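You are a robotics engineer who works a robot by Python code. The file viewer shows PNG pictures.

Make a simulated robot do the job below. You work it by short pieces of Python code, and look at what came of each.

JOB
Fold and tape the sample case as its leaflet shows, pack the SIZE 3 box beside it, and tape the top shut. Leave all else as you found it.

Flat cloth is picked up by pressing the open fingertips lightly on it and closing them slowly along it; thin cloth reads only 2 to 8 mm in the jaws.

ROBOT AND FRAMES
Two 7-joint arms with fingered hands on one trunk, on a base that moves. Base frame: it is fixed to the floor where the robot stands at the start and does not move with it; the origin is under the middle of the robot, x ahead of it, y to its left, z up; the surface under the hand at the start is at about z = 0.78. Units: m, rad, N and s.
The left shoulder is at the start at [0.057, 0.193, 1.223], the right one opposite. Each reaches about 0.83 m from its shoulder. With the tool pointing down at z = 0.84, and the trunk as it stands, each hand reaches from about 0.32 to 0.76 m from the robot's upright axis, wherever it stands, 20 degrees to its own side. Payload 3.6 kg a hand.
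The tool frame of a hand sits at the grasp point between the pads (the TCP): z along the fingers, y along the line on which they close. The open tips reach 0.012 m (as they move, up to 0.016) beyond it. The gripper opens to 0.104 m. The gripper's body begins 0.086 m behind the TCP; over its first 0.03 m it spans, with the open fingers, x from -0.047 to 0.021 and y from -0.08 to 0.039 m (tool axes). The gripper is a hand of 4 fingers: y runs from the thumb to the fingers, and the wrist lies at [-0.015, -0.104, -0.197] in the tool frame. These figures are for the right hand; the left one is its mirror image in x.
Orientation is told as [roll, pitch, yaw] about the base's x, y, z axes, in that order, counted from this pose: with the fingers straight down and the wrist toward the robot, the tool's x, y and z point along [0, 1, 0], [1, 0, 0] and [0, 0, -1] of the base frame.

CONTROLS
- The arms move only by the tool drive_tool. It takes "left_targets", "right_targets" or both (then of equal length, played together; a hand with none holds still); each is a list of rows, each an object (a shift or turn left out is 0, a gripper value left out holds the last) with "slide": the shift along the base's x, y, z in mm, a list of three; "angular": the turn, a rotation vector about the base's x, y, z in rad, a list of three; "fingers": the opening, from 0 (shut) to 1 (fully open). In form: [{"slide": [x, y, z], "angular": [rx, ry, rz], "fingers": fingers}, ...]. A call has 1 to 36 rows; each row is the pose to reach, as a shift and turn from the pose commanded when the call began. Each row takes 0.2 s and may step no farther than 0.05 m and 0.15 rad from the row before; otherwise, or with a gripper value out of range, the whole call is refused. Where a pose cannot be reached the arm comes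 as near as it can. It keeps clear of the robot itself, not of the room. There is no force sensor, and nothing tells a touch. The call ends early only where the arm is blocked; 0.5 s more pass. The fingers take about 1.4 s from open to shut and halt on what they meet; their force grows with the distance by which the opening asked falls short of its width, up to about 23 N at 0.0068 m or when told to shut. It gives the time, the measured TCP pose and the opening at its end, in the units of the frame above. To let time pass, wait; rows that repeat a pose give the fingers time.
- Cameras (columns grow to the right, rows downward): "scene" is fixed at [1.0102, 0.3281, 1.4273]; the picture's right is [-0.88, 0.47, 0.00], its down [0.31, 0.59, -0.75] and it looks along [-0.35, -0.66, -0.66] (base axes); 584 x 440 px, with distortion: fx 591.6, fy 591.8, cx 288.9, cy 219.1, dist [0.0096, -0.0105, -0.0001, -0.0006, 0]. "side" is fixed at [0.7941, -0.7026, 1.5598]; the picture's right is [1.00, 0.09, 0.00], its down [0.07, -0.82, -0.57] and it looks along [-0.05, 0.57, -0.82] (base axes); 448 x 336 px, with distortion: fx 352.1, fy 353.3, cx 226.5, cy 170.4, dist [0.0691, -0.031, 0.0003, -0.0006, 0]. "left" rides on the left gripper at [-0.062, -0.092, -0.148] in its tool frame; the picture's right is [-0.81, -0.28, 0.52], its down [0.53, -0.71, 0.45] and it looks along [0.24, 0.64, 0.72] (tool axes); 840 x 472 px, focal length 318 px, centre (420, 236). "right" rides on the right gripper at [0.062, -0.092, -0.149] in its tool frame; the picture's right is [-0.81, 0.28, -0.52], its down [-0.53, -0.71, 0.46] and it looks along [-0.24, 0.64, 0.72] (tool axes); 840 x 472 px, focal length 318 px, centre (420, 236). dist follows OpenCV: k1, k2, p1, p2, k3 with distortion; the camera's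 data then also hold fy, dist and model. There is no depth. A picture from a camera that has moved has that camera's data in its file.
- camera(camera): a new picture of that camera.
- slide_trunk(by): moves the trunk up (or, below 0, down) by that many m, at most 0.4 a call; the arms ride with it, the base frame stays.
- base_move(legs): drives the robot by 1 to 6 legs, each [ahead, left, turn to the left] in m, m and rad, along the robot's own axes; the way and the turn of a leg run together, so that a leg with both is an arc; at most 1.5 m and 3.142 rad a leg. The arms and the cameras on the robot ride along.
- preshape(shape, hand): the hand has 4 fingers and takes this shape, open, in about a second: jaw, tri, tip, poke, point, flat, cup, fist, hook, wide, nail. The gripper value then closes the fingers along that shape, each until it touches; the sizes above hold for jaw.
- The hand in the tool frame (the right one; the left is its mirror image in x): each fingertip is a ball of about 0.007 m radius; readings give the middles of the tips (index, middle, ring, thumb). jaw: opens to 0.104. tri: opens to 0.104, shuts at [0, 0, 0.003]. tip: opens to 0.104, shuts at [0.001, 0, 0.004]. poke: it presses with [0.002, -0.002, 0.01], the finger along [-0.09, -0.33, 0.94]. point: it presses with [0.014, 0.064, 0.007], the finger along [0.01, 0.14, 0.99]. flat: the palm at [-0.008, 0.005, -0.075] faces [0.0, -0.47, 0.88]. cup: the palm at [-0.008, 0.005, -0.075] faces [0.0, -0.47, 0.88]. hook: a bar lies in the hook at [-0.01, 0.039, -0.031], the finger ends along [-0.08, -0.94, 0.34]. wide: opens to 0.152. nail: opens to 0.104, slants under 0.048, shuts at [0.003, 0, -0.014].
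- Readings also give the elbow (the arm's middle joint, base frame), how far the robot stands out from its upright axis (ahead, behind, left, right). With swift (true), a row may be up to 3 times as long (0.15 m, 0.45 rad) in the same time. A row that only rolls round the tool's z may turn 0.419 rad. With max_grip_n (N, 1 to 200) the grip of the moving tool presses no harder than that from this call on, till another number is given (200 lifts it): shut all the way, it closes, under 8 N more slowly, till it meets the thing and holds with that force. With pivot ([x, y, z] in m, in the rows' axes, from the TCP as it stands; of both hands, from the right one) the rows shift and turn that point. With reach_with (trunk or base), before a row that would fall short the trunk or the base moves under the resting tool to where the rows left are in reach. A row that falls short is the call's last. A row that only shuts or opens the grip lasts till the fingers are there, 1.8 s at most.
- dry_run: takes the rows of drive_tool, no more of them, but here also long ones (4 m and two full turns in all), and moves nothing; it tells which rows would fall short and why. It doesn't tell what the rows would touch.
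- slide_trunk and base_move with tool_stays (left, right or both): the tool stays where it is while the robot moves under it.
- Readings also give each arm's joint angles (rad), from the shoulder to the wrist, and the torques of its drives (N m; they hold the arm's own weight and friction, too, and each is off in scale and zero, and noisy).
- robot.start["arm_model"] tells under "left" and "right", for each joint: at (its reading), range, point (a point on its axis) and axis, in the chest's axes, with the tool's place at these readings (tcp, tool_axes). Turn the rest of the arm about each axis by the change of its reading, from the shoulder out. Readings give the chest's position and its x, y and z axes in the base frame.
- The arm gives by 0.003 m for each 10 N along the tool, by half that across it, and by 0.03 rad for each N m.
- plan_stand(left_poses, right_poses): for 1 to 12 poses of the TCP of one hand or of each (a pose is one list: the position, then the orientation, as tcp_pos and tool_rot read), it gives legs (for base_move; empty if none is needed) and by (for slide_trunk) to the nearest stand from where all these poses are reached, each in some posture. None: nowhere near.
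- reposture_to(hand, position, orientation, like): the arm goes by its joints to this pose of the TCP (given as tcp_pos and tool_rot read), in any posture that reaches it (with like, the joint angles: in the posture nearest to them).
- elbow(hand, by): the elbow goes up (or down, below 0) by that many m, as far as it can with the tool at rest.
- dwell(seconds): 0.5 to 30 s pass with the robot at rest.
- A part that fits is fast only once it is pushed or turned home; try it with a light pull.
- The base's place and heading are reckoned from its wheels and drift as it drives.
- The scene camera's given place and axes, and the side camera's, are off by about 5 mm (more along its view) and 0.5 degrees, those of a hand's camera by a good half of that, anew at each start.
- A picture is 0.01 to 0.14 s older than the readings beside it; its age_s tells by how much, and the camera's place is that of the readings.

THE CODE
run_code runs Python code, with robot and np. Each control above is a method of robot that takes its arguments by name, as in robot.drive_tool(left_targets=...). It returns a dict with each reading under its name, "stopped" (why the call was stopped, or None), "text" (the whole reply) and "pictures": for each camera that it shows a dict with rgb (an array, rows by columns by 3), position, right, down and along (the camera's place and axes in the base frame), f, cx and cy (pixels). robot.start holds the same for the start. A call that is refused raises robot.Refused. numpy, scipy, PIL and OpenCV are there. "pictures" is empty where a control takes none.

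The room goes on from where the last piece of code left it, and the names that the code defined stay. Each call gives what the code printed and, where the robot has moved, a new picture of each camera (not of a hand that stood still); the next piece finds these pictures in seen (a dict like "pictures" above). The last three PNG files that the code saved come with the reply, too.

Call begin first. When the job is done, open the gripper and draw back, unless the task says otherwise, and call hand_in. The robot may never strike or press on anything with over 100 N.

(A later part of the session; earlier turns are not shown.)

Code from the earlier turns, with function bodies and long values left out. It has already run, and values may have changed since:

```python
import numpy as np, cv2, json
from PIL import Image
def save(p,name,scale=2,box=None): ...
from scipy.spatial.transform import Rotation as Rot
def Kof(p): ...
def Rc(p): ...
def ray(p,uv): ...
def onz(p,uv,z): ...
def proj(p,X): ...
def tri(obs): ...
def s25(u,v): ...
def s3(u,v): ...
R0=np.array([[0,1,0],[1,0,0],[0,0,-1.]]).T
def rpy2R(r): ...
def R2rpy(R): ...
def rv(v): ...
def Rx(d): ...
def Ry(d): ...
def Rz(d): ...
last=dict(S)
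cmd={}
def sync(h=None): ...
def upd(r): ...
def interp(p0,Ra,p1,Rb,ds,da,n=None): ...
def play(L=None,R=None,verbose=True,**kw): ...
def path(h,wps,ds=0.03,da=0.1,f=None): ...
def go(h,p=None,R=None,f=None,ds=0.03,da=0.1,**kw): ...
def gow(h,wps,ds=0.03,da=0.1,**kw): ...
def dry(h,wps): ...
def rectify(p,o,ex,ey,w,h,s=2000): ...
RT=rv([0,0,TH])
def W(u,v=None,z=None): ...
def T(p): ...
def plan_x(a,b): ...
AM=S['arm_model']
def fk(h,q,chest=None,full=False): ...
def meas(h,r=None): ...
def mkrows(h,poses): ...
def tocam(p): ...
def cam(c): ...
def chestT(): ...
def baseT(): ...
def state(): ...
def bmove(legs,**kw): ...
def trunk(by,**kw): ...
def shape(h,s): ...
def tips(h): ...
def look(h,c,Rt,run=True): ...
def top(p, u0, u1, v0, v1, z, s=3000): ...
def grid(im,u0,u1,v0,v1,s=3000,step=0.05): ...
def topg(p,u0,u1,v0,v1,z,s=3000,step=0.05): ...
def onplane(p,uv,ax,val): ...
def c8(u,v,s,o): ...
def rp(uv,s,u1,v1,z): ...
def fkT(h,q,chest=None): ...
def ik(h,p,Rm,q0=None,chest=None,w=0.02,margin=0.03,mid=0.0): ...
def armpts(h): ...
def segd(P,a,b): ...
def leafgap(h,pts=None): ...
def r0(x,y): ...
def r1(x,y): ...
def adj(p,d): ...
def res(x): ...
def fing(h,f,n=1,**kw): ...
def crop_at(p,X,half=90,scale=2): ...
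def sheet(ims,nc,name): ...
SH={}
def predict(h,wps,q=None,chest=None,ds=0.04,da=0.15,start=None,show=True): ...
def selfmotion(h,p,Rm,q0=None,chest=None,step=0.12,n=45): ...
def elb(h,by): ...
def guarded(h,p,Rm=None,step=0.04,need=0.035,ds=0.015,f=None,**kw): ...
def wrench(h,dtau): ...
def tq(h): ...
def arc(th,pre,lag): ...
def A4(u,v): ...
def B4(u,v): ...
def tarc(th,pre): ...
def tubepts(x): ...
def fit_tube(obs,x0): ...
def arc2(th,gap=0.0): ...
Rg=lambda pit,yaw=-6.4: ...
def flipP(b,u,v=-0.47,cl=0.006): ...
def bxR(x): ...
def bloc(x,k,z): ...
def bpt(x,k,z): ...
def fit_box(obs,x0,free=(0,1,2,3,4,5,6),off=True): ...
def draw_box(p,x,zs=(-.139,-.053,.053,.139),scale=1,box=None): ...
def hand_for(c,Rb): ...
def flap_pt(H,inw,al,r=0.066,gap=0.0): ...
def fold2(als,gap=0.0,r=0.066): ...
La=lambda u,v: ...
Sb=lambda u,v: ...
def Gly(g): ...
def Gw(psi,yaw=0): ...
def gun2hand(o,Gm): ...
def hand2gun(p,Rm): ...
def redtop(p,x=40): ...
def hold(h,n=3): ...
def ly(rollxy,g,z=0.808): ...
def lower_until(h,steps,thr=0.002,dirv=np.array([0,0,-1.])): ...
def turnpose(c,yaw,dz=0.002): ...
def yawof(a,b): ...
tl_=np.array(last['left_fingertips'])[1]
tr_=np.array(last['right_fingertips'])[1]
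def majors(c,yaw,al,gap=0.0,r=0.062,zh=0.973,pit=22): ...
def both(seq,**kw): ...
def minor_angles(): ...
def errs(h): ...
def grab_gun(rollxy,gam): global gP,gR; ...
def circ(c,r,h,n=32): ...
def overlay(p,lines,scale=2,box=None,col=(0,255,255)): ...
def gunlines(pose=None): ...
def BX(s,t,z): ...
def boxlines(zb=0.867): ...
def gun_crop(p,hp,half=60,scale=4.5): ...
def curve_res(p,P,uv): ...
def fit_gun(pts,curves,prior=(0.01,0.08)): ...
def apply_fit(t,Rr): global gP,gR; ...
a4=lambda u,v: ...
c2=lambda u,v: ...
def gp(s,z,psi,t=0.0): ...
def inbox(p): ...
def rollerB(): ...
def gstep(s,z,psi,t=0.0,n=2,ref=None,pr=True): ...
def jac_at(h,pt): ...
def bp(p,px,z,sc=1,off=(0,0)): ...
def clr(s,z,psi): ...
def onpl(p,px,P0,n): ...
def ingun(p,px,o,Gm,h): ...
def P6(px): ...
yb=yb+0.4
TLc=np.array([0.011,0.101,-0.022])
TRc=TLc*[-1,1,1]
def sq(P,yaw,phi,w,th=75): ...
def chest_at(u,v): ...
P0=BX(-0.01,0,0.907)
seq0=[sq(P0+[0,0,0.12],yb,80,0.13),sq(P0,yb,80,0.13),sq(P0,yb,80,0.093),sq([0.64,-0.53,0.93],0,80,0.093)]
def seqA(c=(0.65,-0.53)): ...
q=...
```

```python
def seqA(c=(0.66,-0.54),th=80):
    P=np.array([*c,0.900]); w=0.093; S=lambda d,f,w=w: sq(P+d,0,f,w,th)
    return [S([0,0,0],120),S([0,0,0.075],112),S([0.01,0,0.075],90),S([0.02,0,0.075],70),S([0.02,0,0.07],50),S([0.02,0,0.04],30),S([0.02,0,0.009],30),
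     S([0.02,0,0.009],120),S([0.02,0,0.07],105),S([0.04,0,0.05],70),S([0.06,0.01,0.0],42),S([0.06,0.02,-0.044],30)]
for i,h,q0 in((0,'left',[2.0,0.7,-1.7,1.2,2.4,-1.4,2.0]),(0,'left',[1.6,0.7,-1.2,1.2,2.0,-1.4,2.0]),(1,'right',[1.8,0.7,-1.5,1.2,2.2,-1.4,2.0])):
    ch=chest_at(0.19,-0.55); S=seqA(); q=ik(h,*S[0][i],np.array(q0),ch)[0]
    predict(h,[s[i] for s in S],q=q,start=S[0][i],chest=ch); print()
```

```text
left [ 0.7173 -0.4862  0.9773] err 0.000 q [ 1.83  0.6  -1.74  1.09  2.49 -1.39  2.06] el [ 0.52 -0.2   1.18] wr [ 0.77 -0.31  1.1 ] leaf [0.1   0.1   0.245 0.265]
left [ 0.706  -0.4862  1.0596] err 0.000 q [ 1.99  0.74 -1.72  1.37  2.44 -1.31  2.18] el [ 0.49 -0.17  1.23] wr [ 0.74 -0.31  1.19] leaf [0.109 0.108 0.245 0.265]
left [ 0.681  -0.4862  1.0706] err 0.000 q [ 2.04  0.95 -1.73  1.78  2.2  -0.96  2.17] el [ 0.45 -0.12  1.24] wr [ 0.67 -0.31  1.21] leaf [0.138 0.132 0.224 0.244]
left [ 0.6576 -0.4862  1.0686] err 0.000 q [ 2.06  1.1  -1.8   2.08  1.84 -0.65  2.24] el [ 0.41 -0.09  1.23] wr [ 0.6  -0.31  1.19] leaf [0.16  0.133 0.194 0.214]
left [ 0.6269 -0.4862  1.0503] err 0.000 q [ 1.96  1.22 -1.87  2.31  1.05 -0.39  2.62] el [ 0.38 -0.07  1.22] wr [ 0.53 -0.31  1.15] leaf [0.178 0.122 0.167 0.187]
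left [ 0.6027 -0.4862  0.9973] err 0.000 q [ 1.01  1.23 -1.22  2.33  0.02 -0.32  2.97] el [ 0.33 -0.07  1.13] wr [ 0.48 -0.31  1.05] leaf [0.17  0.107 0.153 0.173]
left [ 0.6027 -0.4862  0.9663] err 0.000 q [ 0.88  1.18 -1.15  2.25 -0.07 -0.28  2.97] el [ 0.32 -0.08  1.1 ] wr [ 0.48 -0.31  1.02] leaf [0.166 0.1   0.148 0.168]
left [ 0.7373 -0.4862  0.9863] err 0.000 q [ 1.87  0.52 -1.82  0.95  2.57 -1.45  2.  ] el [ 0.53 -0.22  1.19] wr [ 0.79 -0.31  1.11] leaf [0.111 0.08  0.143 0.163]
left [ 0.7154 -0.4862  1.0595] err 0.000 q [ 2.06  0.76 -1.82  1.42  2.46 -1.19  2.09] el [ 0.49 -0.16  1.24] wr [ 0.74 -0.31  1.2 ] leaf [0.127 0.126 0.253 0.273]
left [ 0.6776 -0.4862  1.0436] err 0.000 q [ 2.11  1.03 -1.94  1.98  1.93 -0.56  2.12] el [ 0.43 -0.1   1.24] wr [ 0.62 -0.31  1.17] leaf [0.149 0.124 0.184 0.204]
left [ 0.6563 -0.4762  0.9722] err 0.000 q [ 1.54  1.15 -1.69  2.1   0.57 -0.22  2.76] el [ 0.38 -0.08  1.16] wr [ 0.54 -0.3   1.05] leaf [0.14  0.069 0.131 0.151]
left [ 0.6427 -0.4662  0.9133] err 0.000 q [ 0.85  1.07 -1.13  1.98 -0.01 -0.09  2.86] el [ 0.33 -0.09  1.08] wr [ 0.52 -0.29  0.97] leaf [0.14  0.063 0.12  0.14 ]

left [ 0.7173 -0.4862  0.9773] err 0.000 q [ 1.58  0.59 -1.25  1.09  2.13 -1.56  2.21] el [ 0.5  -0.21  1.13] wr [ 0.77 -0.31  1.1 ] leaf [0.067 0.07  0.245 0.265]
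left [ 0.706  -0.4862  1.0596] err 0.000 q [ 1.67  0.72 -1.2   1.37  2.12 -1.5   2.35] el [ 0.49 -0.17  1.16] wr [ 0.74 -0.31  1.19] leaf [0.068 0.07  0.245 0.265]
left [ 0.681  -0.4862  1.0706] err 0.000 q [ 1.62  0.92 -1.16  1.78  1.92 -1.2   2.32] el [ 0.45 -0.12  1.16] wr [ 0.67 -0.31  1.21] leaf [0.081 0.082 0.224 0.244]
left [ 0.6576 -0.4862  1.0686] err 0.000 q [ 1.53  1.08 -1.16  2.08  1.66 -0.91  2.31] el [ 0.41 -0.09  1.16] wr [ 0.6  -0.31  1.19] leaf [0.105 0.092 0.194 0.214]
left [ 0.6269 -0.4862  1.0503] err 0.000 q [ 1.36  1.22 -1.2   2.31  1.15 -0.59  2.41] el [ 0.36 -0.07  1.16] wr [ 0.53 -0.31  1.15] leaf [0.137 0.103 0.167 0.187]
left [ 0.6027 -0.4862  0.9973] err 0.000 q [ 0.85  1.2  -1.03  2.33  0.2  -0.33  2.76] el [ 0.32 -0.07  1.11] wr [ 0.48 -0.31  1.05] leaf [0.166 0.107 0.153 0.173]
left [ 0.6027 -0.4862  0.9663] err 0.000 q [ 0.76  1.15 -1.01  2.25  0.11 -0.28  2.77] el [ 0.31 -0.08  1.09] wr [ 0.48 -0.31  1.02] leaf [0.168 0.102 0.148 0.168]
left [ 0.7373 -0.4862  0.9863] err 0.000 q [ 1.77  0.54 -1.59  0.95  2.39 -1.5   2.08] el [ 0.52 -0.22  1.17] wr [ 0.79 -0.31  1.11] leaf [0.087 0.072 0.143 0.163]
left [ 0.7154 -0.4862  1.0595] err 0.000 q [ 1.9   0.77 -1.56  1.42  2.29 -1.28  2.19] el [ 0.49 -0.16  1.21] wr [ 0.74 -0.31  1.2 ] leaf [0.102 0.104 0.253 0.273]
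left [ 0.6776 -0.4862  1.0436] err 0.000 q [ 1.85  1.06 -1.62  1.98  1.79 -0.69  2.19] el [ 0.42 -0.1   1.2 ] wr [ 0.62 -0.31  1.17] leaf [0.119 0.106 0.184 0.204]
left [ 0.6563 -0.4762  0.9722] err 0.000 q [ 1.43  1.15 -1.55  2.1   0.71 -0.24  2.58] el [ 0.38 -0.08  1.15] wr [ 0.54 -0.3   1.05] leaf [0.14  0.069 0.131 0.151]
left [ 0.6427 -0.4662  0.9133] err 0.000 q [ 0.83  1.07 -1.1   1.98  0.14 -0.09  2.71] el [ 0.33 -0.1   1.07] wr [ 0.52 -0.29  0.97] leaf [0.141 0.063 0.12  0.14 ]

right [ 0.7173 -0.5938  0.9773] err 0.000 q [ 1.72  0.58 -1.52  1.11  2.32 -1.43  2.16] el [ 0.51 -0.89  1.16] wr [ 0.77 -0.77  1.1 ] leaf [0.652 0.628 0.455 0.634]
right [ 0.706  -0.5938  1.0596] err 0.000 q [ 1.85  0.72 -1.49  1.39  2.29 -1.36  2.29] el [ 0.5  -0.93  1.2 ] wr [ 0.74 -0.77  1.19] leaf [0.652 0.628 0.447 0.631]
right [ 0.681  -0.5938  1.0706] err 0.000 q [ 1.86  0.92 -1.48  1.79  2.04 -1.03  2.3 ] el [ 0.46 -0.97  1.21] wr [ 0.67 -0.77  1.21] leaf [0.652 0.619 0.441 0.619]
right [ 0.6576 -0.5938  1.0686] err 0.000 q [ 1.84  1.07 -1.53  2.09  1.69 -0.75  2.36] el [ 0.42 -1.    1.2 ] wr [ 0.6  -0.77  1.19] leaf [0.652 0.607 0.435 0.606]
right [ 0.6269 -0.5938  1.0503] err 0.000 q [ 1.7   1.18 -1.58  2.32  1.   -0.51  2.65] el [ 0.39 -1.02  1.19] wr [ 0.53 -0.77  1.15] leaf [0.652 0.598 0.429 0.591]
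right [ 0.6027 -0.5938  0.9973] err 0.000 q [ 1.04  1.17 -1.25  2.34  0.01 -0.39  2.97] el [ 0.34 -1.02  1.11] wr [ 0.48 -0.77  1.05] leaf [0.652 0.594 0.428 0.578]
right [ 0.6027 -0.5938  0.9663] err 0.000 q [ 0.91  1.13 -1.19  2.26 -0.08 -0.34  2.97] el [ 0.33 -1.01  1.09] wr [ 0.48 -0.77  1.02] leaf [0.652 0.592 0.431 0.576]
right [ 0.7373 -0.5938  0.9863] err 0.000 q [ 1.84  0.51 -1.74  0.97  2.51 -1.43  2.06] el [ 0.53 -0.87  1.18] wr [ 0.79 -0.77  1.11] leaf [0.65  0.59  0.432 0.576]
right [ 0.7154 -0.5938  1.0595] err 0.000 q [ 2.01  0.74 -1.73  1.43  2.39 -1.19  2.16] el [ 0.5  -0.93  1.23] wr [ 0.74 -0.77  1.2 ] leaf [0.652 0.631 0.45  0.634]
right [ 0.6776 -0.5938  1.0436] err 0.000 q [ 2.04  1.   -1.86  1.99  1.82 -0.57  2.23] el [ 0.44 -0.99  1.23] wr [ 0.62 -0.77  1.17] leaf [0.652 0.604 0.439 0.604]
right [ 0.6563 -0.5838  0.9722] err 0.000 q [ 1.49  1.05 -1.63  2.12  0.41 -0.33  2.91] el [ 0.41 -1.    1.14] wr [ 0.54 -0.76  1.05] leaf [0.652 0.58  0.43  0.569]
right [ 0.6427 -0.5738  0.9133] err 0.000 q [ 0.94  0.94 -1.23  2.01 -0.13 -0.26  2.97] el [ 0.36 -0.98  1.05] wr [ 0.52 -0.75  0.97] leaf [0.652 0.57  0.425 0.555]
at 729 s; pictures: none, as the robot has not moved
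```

```python
def repo(h,p,Rm,like=None):
    kw={} if like is None else {'like':[float(x) for x in like]}
    r=upd(robot.reposture_to(hand=h,position=[float(x) for x in W(p)],orientation=[float(x) for x in R2rpy(RT@Rm)],**kw))
    if r['stopped']: print('STOP',r['stopped'])
    sync(h); print(h,'at',meas(h)[0],'err',(meas(h)[0]-p).round(4),'q',np.round(last[h+'_joint angles'],2),'el',T(last[h+'_elbow']).round(2)); return r
sync()
go('right',[0.68,-0.74,1.16],f=0.5)
guarded('left',[0.70,-0.33,1.17])
L0,_=sq(P0+[-0.04,0,0.18],yb,80,0.12,80); _,Rr0=sq(P0+[-0.06,0,0.18],yb,80,0.26,80)
qR=ik('right',*Rr0,np.array([2.0,0.9,-1.6,1.6,2.1,-1.1,2.3]))[0]; print(qR)
repo('right',*Rr0,like=qR)
qL=ik('left',*L0,np.array([2.2,0.9,-1.7,1.4,2.3,-1.2,1.7]))[0]; print(qL)
repo('left',*L0,like=qL)
shape('left','flat'); shape('right','flat'); sync()
play(L=[(*cmd['left'],0.5)],R=[(*cmd['right'],0.5)])
print(last['left_fingertips'],last['right_fingertips']); state()
```

```text
right at [ 0.6792 -0.7402  1.1605] err mm [-0.8 -0.2  0.5] deg [-0.1  0.   0.1] op 0.0753
left at [ 0.6994 -0.3299  1.171 ] gap [0.179 0.183 0.23  0.258] q [ 2.15  1.05 -1.42  1.82  2.08 -1.09 -0.44]
[ 2.1736  1.2964 -1.5042  2.0559  2.09   -1.0878  2.3955]
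right at [ 0.6706 -0.6078  1.1829] err [-0.      0.0002 -0.0002] q [ 2.15  1.3  -1.46  2.06  2.09 -1.1   2.4 ] el [ 0.39 -0.95  1.25]
[ 2.248   0.9999 -1.6888  1.4664  2.3886 -1.3409  1.7686]
left at [ 0.74   -0.3109  1.183 ] err [ 0.0007 -0.0006 -0.0001] q [ 2.25  0.99 -1.69  1.46  2.39 -1.35  1.77] el [ 0.46 -0.03  1.28]
left at [ 0.74   -0.3109  1.1831] err mm [0. 0. 0.] deg [0. 0. 0.] op 0.0959
right at [ 0.6705 -0.6077  1.183 ] err mm [-0.   0.1  0. ] deg [-0.2 -0.2 -0.1] op 0.0001
[[-0.0113, 0.0961, -0.0249], [0.0105, 0.1059, -0.019], [0.0331, 0.0973, -0.0238], [-0.0409, 0.0558, -0.0469]] [[0.0121, 0.0961, -0.0238], [-0.0113, 0.1057, -0.0188], [-0.0327, 0.0978, -0.0243], [0.0411, 0.0561, -0.0467]]
left [ 0.74   -0.3109  1.1831] [-45.1  76.1  36.5] op 0.0959 flat q [ 2.25  0.99 -1.69  1.46  2.39 -1.35  1.77] el [ 0.46 -0.03  1.28]
right [ 0.6705 -0.6077  1.183 ] [ 46.4  75.7 -53.9] op 0.0001 flat q [ 2.15  1.3  -1.46  2.06  2.09 -1.1   2.4 ] el [ 0.39 -0.95  1.25]
t 748.3 base [ 0.2184 -0.4688 -0.0014] chest [ 0.2579 -0.4682  1.232 ] bow 23.0 trunk [-0.455, 0.081]
at 748 s; pictures: scene, right, left, side
```

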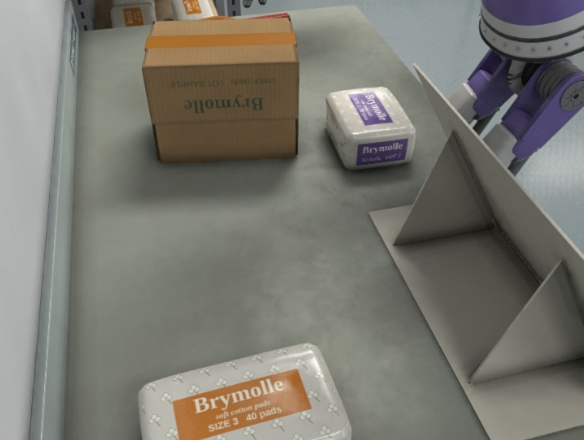

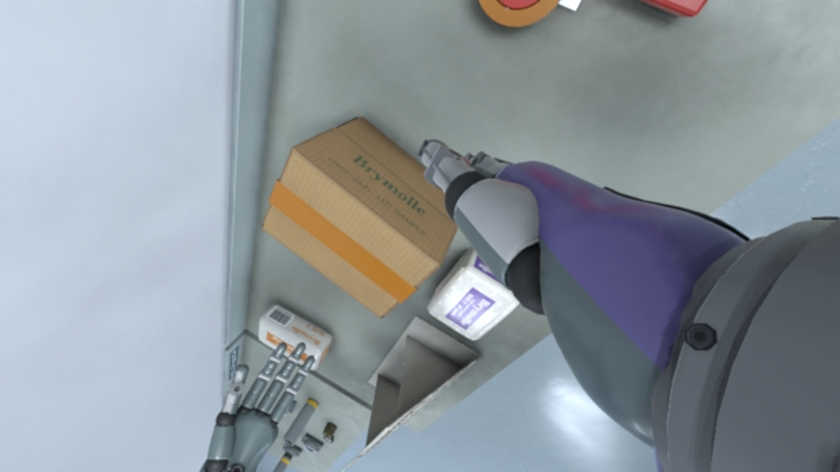

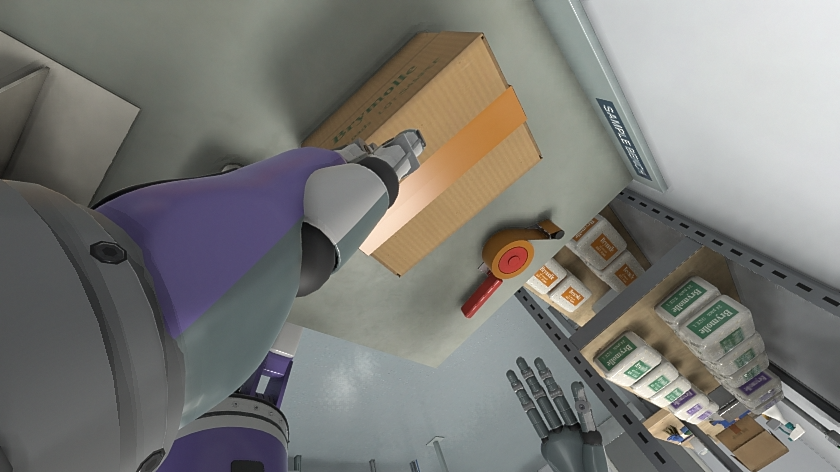

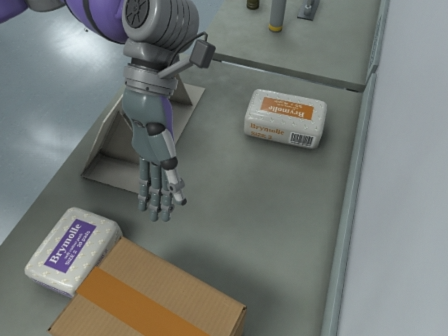

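```python
TH_=76
def goboth(seq,ds=0.02,da=0.06,hold_=1,**kw):
    Ls,Rs=[],[]; a,b=cmd['left'],cmd['right']
    for l,r in seq:
        n=max(len(interp(a[0],a[1],l[0],l[1],ds,da)),len(interp(b[0],b[1],r[0],r[1],ds,da)),1)
        for k in range(1,n+1):
            x=k/n
            for (p0,Ra),(p1,Rb),out in((a,l,Ls),(b,r,Rs)):
                out.append((p0+(p1-p0)*x,Rot.from_rotvec(Rot.from_matrix(Rb@Ra.T).as_rotvec()*x).as_matrix()@Ra))
        a,b=l,r
    return play(L=Ls+[Ls[-1]]*hold_,R=Rs+[Rs[-1]]*hold_,verbose=False,**kw)
def tipB(h): return np.array([inbox(x) for x in tips(h)]).round(4)
goboth([sq(P0+[0,0,0.12],yb,80,0.13,TH_)])
qs=[cam('left'),cam('right')]
Image.fromarray(np.vstack([overlay(x,boxlines(),1.9) for x in qs])).save('b.png')
print(tipB('left'),tipB('right'),leafgap('left')); state()
```

```text
[[ 0.0112  0.1325  1.0351]
 [-0.0083  0.129   1.0205]
 [-0.0322  0.1316  1.0258]
 [ 0.0325  0.1442  1.084 ]] [[ 0.0124 -0.1304  1.0361]
 [-0.0089 -0.1279  1.0217]
 [-0.0315 -0.1314  1.0269]
 [ 0.0334 -0.143   1.0847]] [0.159 0.155 0.231 0.274]
left [ 0.7806 -0.3062  1.119 ] [-36.8  72.8  45.3] op 0.0959 flat q [ 2.15  0.89 -1.73  1.3   2.33 -1.29  1.66] el [ 0.49 -0.05  1.26]
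right [ 0.7539 -0.4735  1.1203] [ 35.8  73.1 -64.7] op 0.0001 flat q [ 2.05  0.79 -1.55  1.82  1.78 -0.94  2.66] el [ 0.51 -0.86  1.24]
t 750.7 base [ 0.2184 -0.4688 -0.0014] chest [ 0.2558 -0.4686  1.232 ] bow 22.8 trunk [-0.455, 0.081]
at 751 s; pictures: scene, right, left, side, b.png
```

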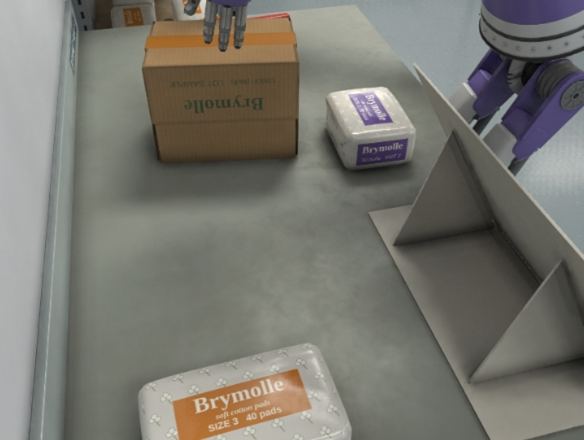

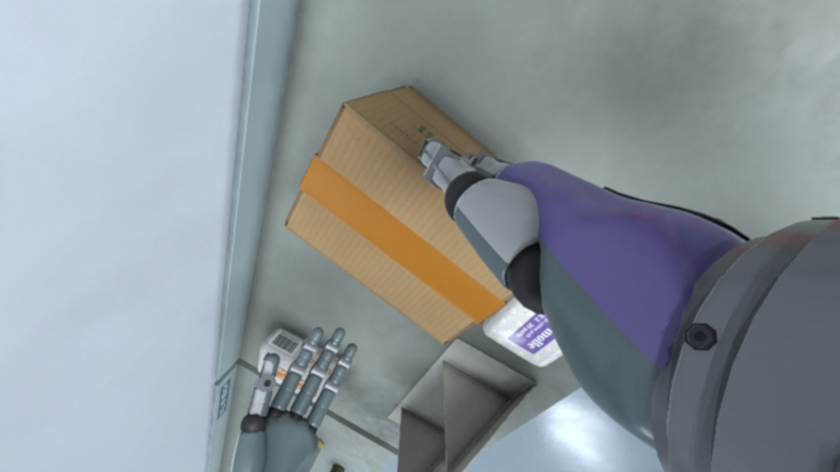

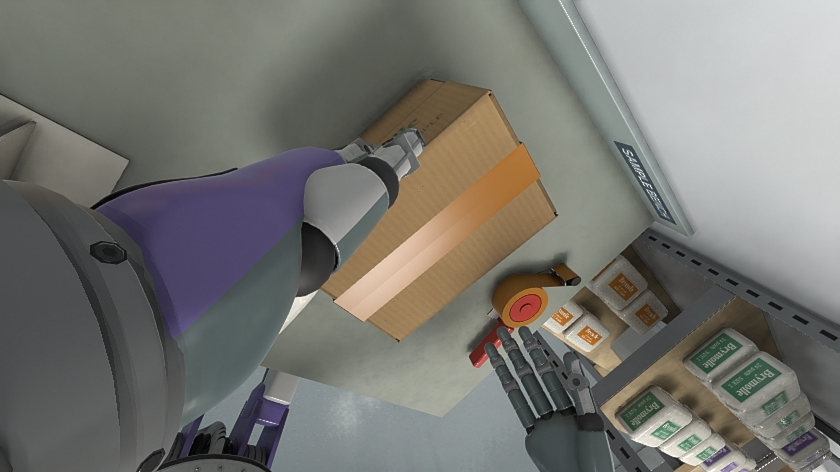

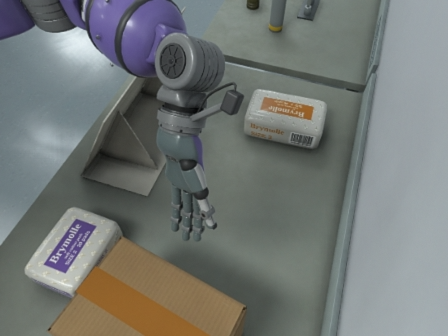

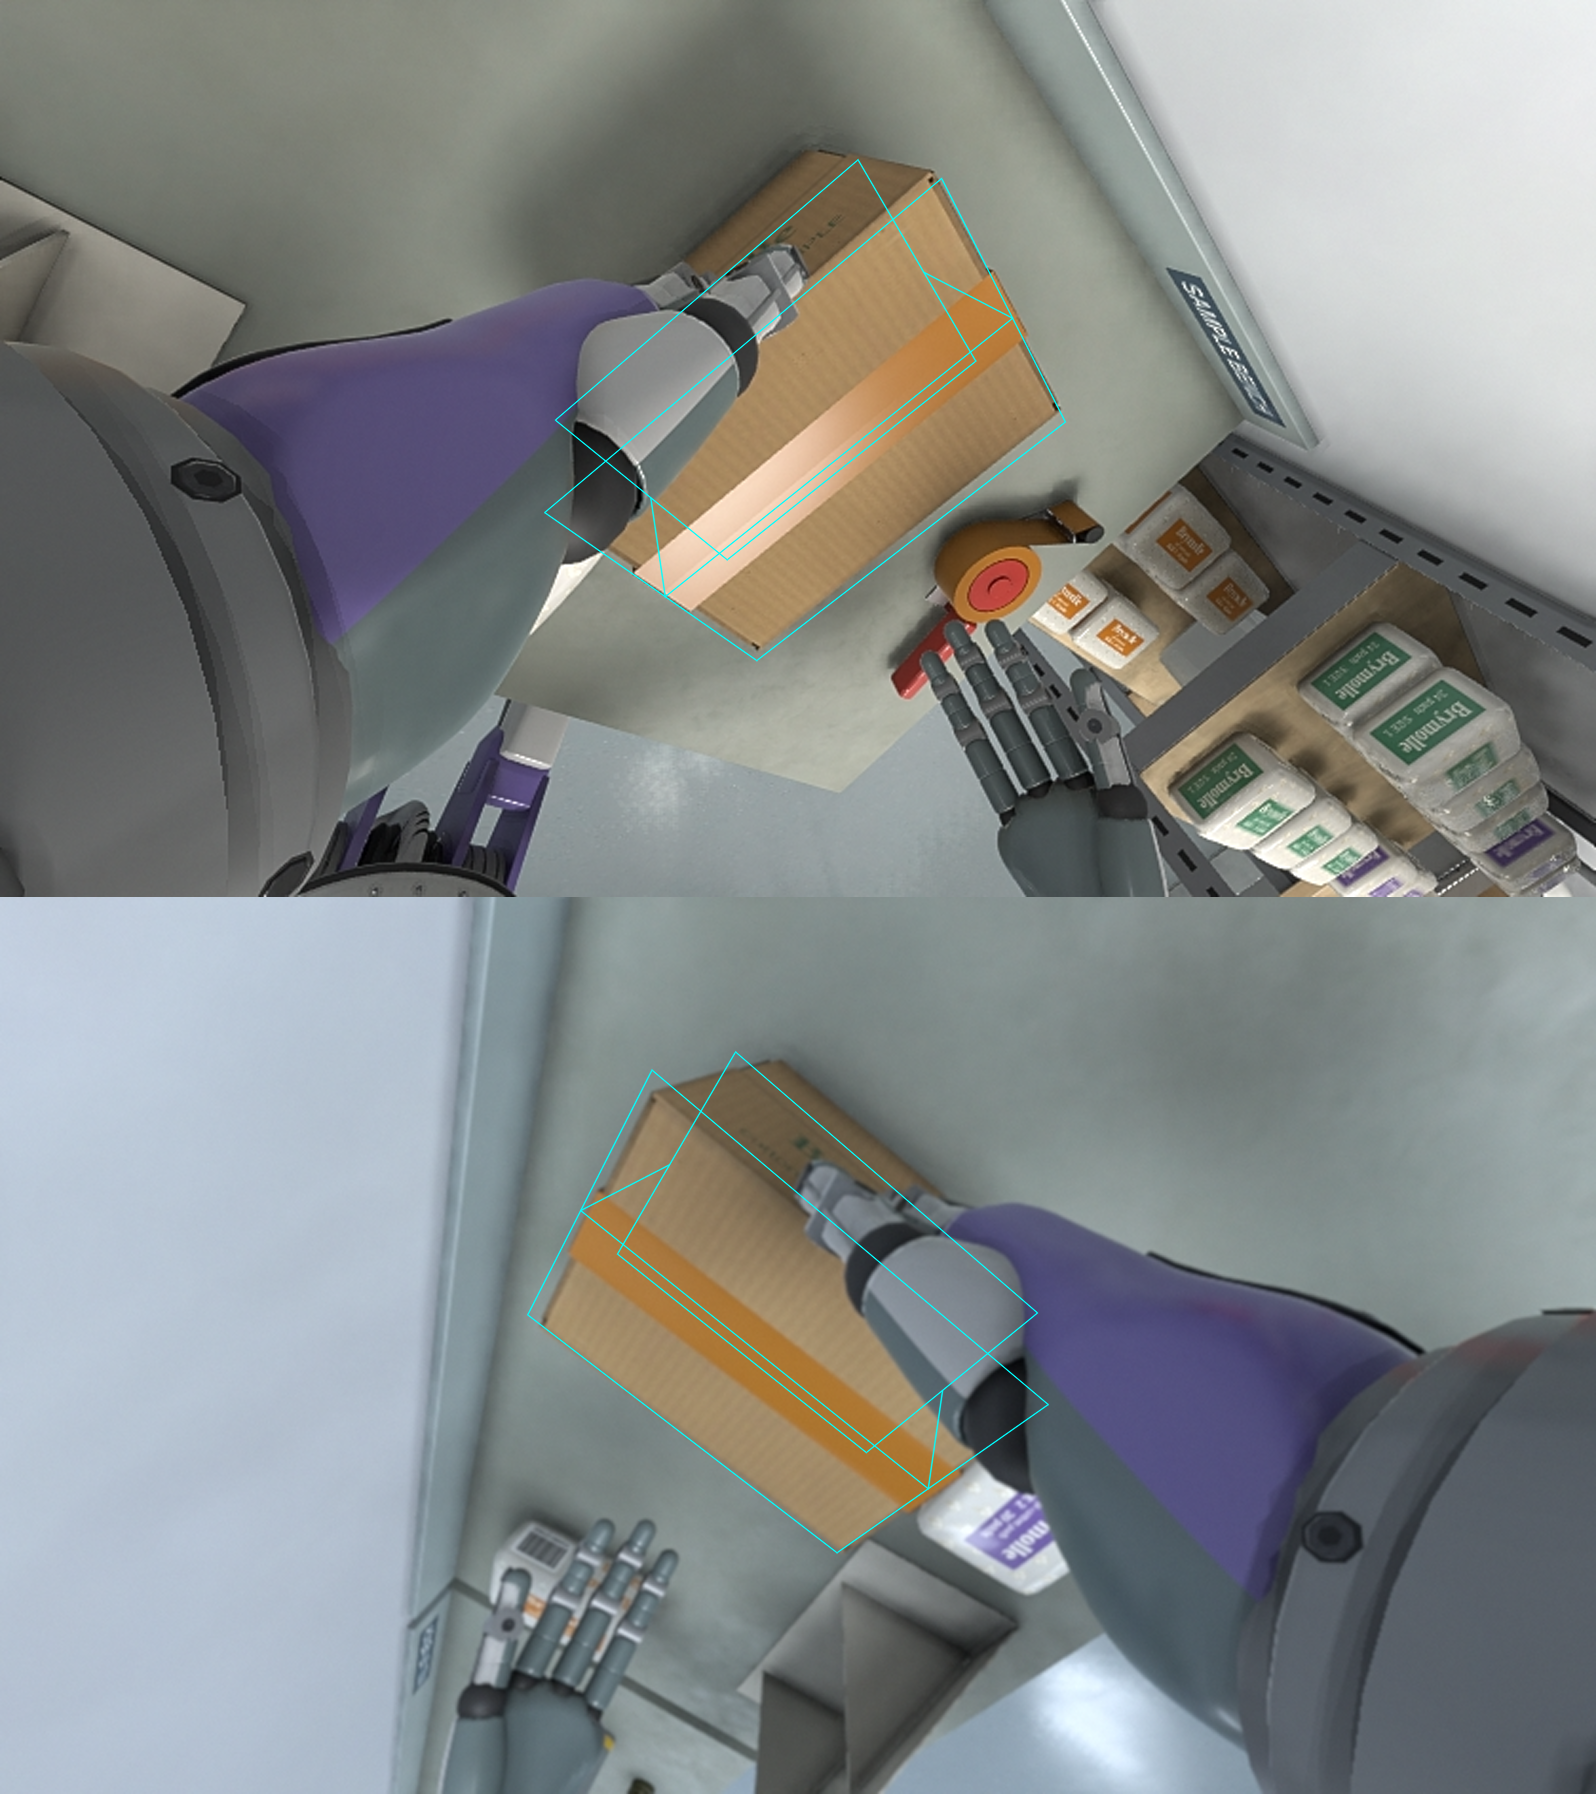

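```python
P0=BX(-0.006,0.004,0.907)
goboth([sq(P0+[0,0,0.05],yb,80,0.115,TH_),sq(P0,yb,80,0.112,TH_)]); print(leafgap('left'))
goboth([sq(P0,yb,80,0.104,TH_)],ds=0.004)
tL,tR=tq('left'),tq('right')
def sqinfo(yaw):
    t=Rz(yaw)@np.array([0,1.,0]); a,b=tips('left'),tips('right')
    print('  tip gap',((a-b)[:3]@t-0.014).round(4),'F',round(wrench('left',tq('left')-tL)@-t,1),round(wrench('right',tq('right')-tR)@t,1),'err',errs('left'),errs('right'))
for w in (0.099,0.096,0.094,0.092,0.090):
    goboth([sq(P0,yb,80,w,TH_)],ds=0.003); print(w,end=''); sqinfo(yb)
print(last['left_fingertips'],last['right_fingertips'])
```

```text
[0.105 0.085 0.185 0.206]
0.099  tip gap [0.186  0.1801 0.1863] F -0.5 -2.7 err (array([-1. , -0.1,  0.1]), 0.2) (array([-0.4, -0.4,  0.3]), 0.4)
0.096  tip gap [0.1823 0.1775 0.1825] F -0.1 0.7 err (array([-0.2,  1.2, -0.7]), 0.1) (array([-0.4, -1.2,  0.2]), 0.3)
0.094  tip gap [0.1785 0.1755 0.1785] F 2.5 1.9 err (array([-0.9,  0.6,  0.2]), 0.2) (array([-0.5, -1.2,  0.1]), 0.4)
0.092  tip gap [0.1777 0.1749 0.1764] F 3.6 3.2 err (array([-0.1,  1.8,  0.3]), 0.4) (array([ 0.3, -1.3,  0.2]), 0.4)
0.09  tip gap [0.1747 0.1746 0.1753] F 5.4 5.2 err (array([-0.6,  2.2, -0.5]), 0.7) (array([-0.1, -1.4,  0. ]), 0.9)
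[[-0.0113, 0.0961, -0.0249], [0.0097, 0.1068, -0.0225], [0.0327, 0.0983, -0.0243], [-0.0409, 0.0558, -0.0469]] [[0.0107, 0.0954, -0.0248], [-0.0111, 0.1081, -0.0209], [-0.0322, 0.0978, -0.0247], [0.0411, 0.0561, -0.0467]]
at 758 s; pictures: scene, right, left, side
```

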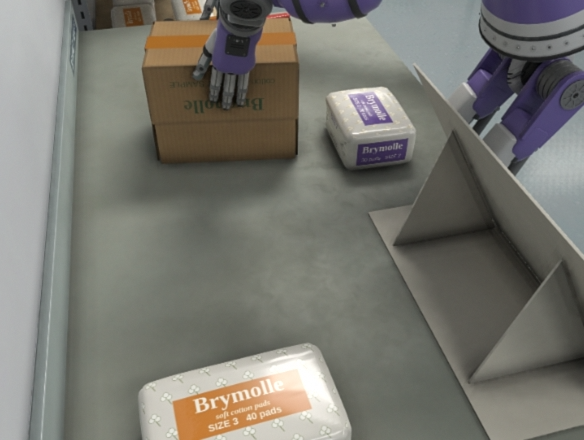

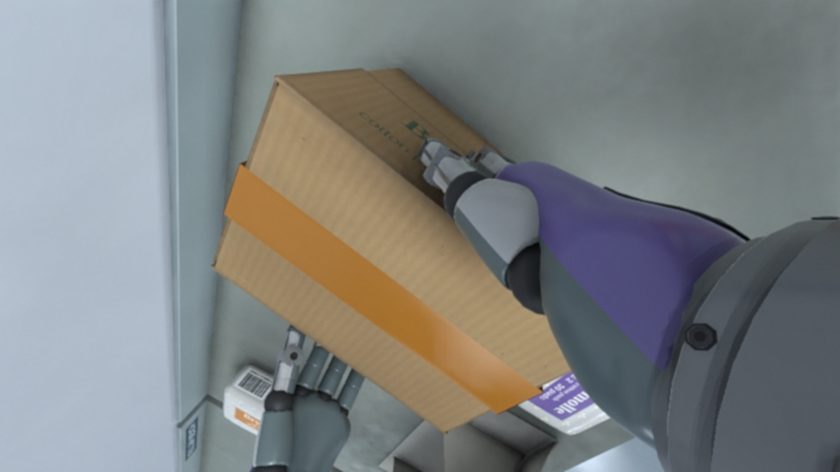

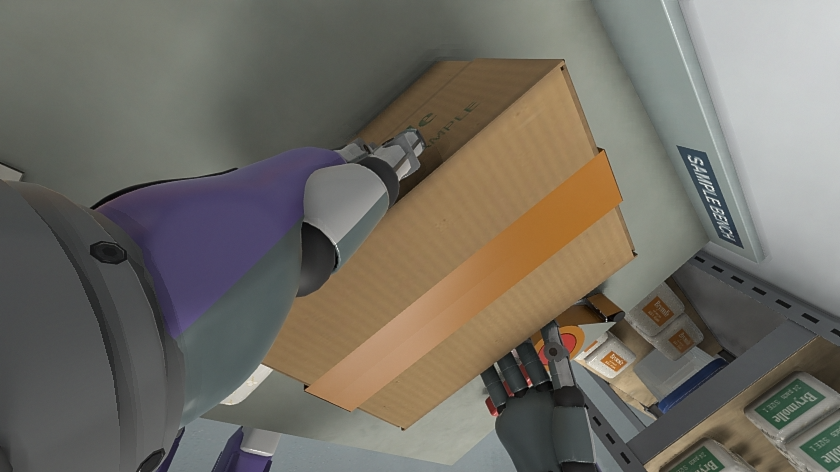

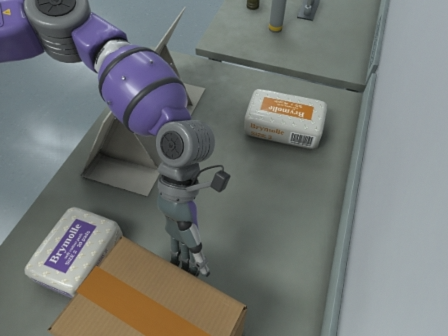

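```python
WS=0.0885
goboth([sq(P0,yb,80,WS,TH_)],ds=0.003); sqinfo(yb)
goboth([sq(P0+[0,0,0.02],yb,80,WS,TH_)],ds=0.005); sqinfo(yb)
P1=np.array([0.765,-0.468,0.927])
goboth([sq(P1,0,80,WS,TH_)],ds=0.012,da=0.03); sqinfo(0)
b0=baseT(); cl,cr=cmd['left'],cmd['right']
r=upd(robot.base_move(legs=[[-0.028,-0.08,0]])); print(r['stopped'],baseT())
def ride(pose,b0,b1):
    Rr=Rz(np.degrees(b1[2]-b0[2])); return (np.r_[b1[:2],0]+Rr@(pose[0]-np.r_[b0[:2],0]),Rr@pose[1])
cmd['left'],cmd['right']=ride(cl,b0,baseT()),ride(cr,b0,baseT()); sqinfo(0); state()
```

```text
tip gap [0.1783 0.1753 0.1768] F 7.6 9.1 err (array([-0.3,  3.3,  1. ]), 0.9) (array([ 0.3, -4.5, -0.7]), 1.0)
  tip gap [0.1775 0.1731 0.1753] F 8.4 8.1 err (array([ 0.2,  2.8, -1.6]), 1.1) (array([-0.4, -4.4, -2. ]), 1.3)
  tip gap [0.1778 0.1732 0.1792] F 11.3 5.1 err (array([-0.1,  4.3, -1.6]), 1.1) (array([ 1.7, -3.4, -0.6]), 1.2)
None [ 0.1937 -0.5506  0.0026]
  tip gap [0.179  0.1736 0.1806] F 11.8 6.3 err (array([-2.9,  4.5, -1.1]), 1.2) (array([-2.4, -3.5, -1.3]), 1.4)
left [ 0.732  -0.5004  1.0191] [-34.4  71.7  56.8] op 0.0002 flat q [ 2.06  0.8  -1.91  1.66  2.09 -0.75  2.08] el [ 0.48 -0.15  1.24]
right [ 0.7329 -0.5939  1.0189] [ 33.7  71.7 -57.5] op 0.0 flat q [ 1.82  0.83 -1.56  1.66  1.87 -0.92  2.19] el [ 0.47 -0.95  1.19]
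t 764.7 base [ 0.1937 -0.5506  0.0026] chest [ 0.2271 -0.5478  1.2348] bow 22.5 trunk [-0.455, 0.081]
at 765 s; pictures: scene, right, left, side
```

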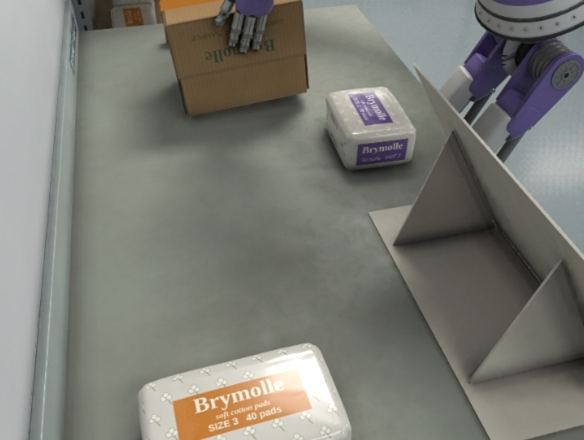

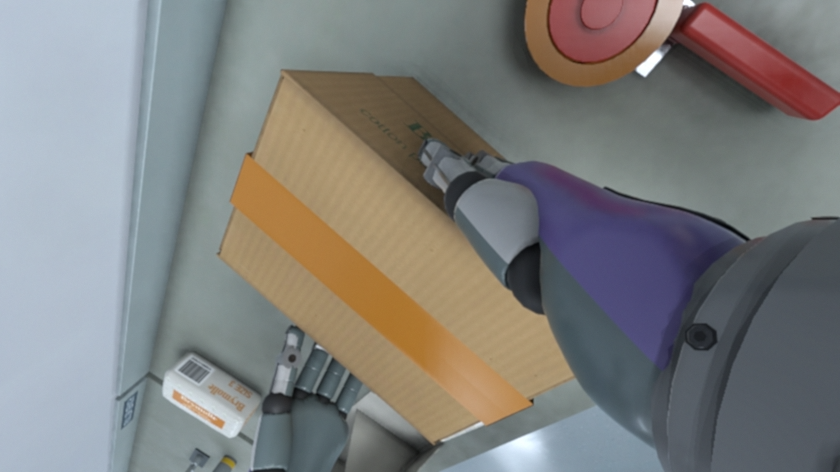

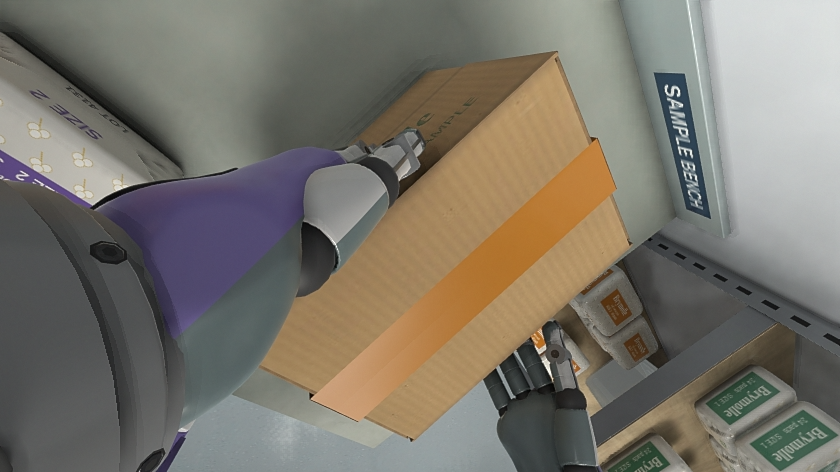

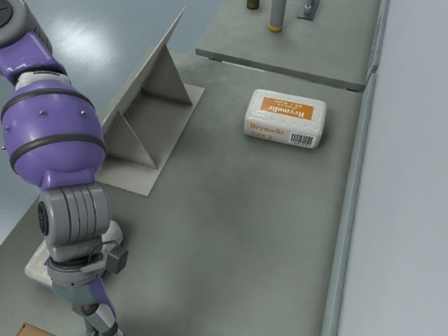

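```python
def pivot(): return ((cmd['left'][0]+cmd['left'][1]@TLc)+(cmd['right'][0]+cmd['right'][1]@TRc))/2
def cart(P,Rb,d=(0.006,0,0.068)):
    # carton lines; Rb columns s,t,up(with taped bottom at +up); d = centre of taped face from P
    c=P+Rb@np.array(d); f=lambda s,t,z: c+Rb@np.array([s,t,z])
    L_=[np.array([f(s,t,z) for s,t in[(.127,.088),(-.127,.088),(-.127,-.088),(.127,-.088),(.127,.088)]]) for z in(0,-0.108,-0.194)]
    return L_+[np.array([f(s,t,0),f(s,t,-0.194)]) for s in(.127,-.127) for t in(.088,-.088)]
print(pivot())
qs=[cam('left'),cam('right')]; sc_=cam('scene')
Image.fromarray(np.vstack([overlay(x,cart(pivot(),np.eye(3)),1.9) for x in qs])).save('b.png')
Image.fromarray(overlay(sc_,cart(pivot(),np.eye(3)),6,box=(130,0,400,170))).save('a.png')
```

```text
[ 0.7403 -0.5476  0.927 ]
at 765 s; pictures: b.png, a.png
```

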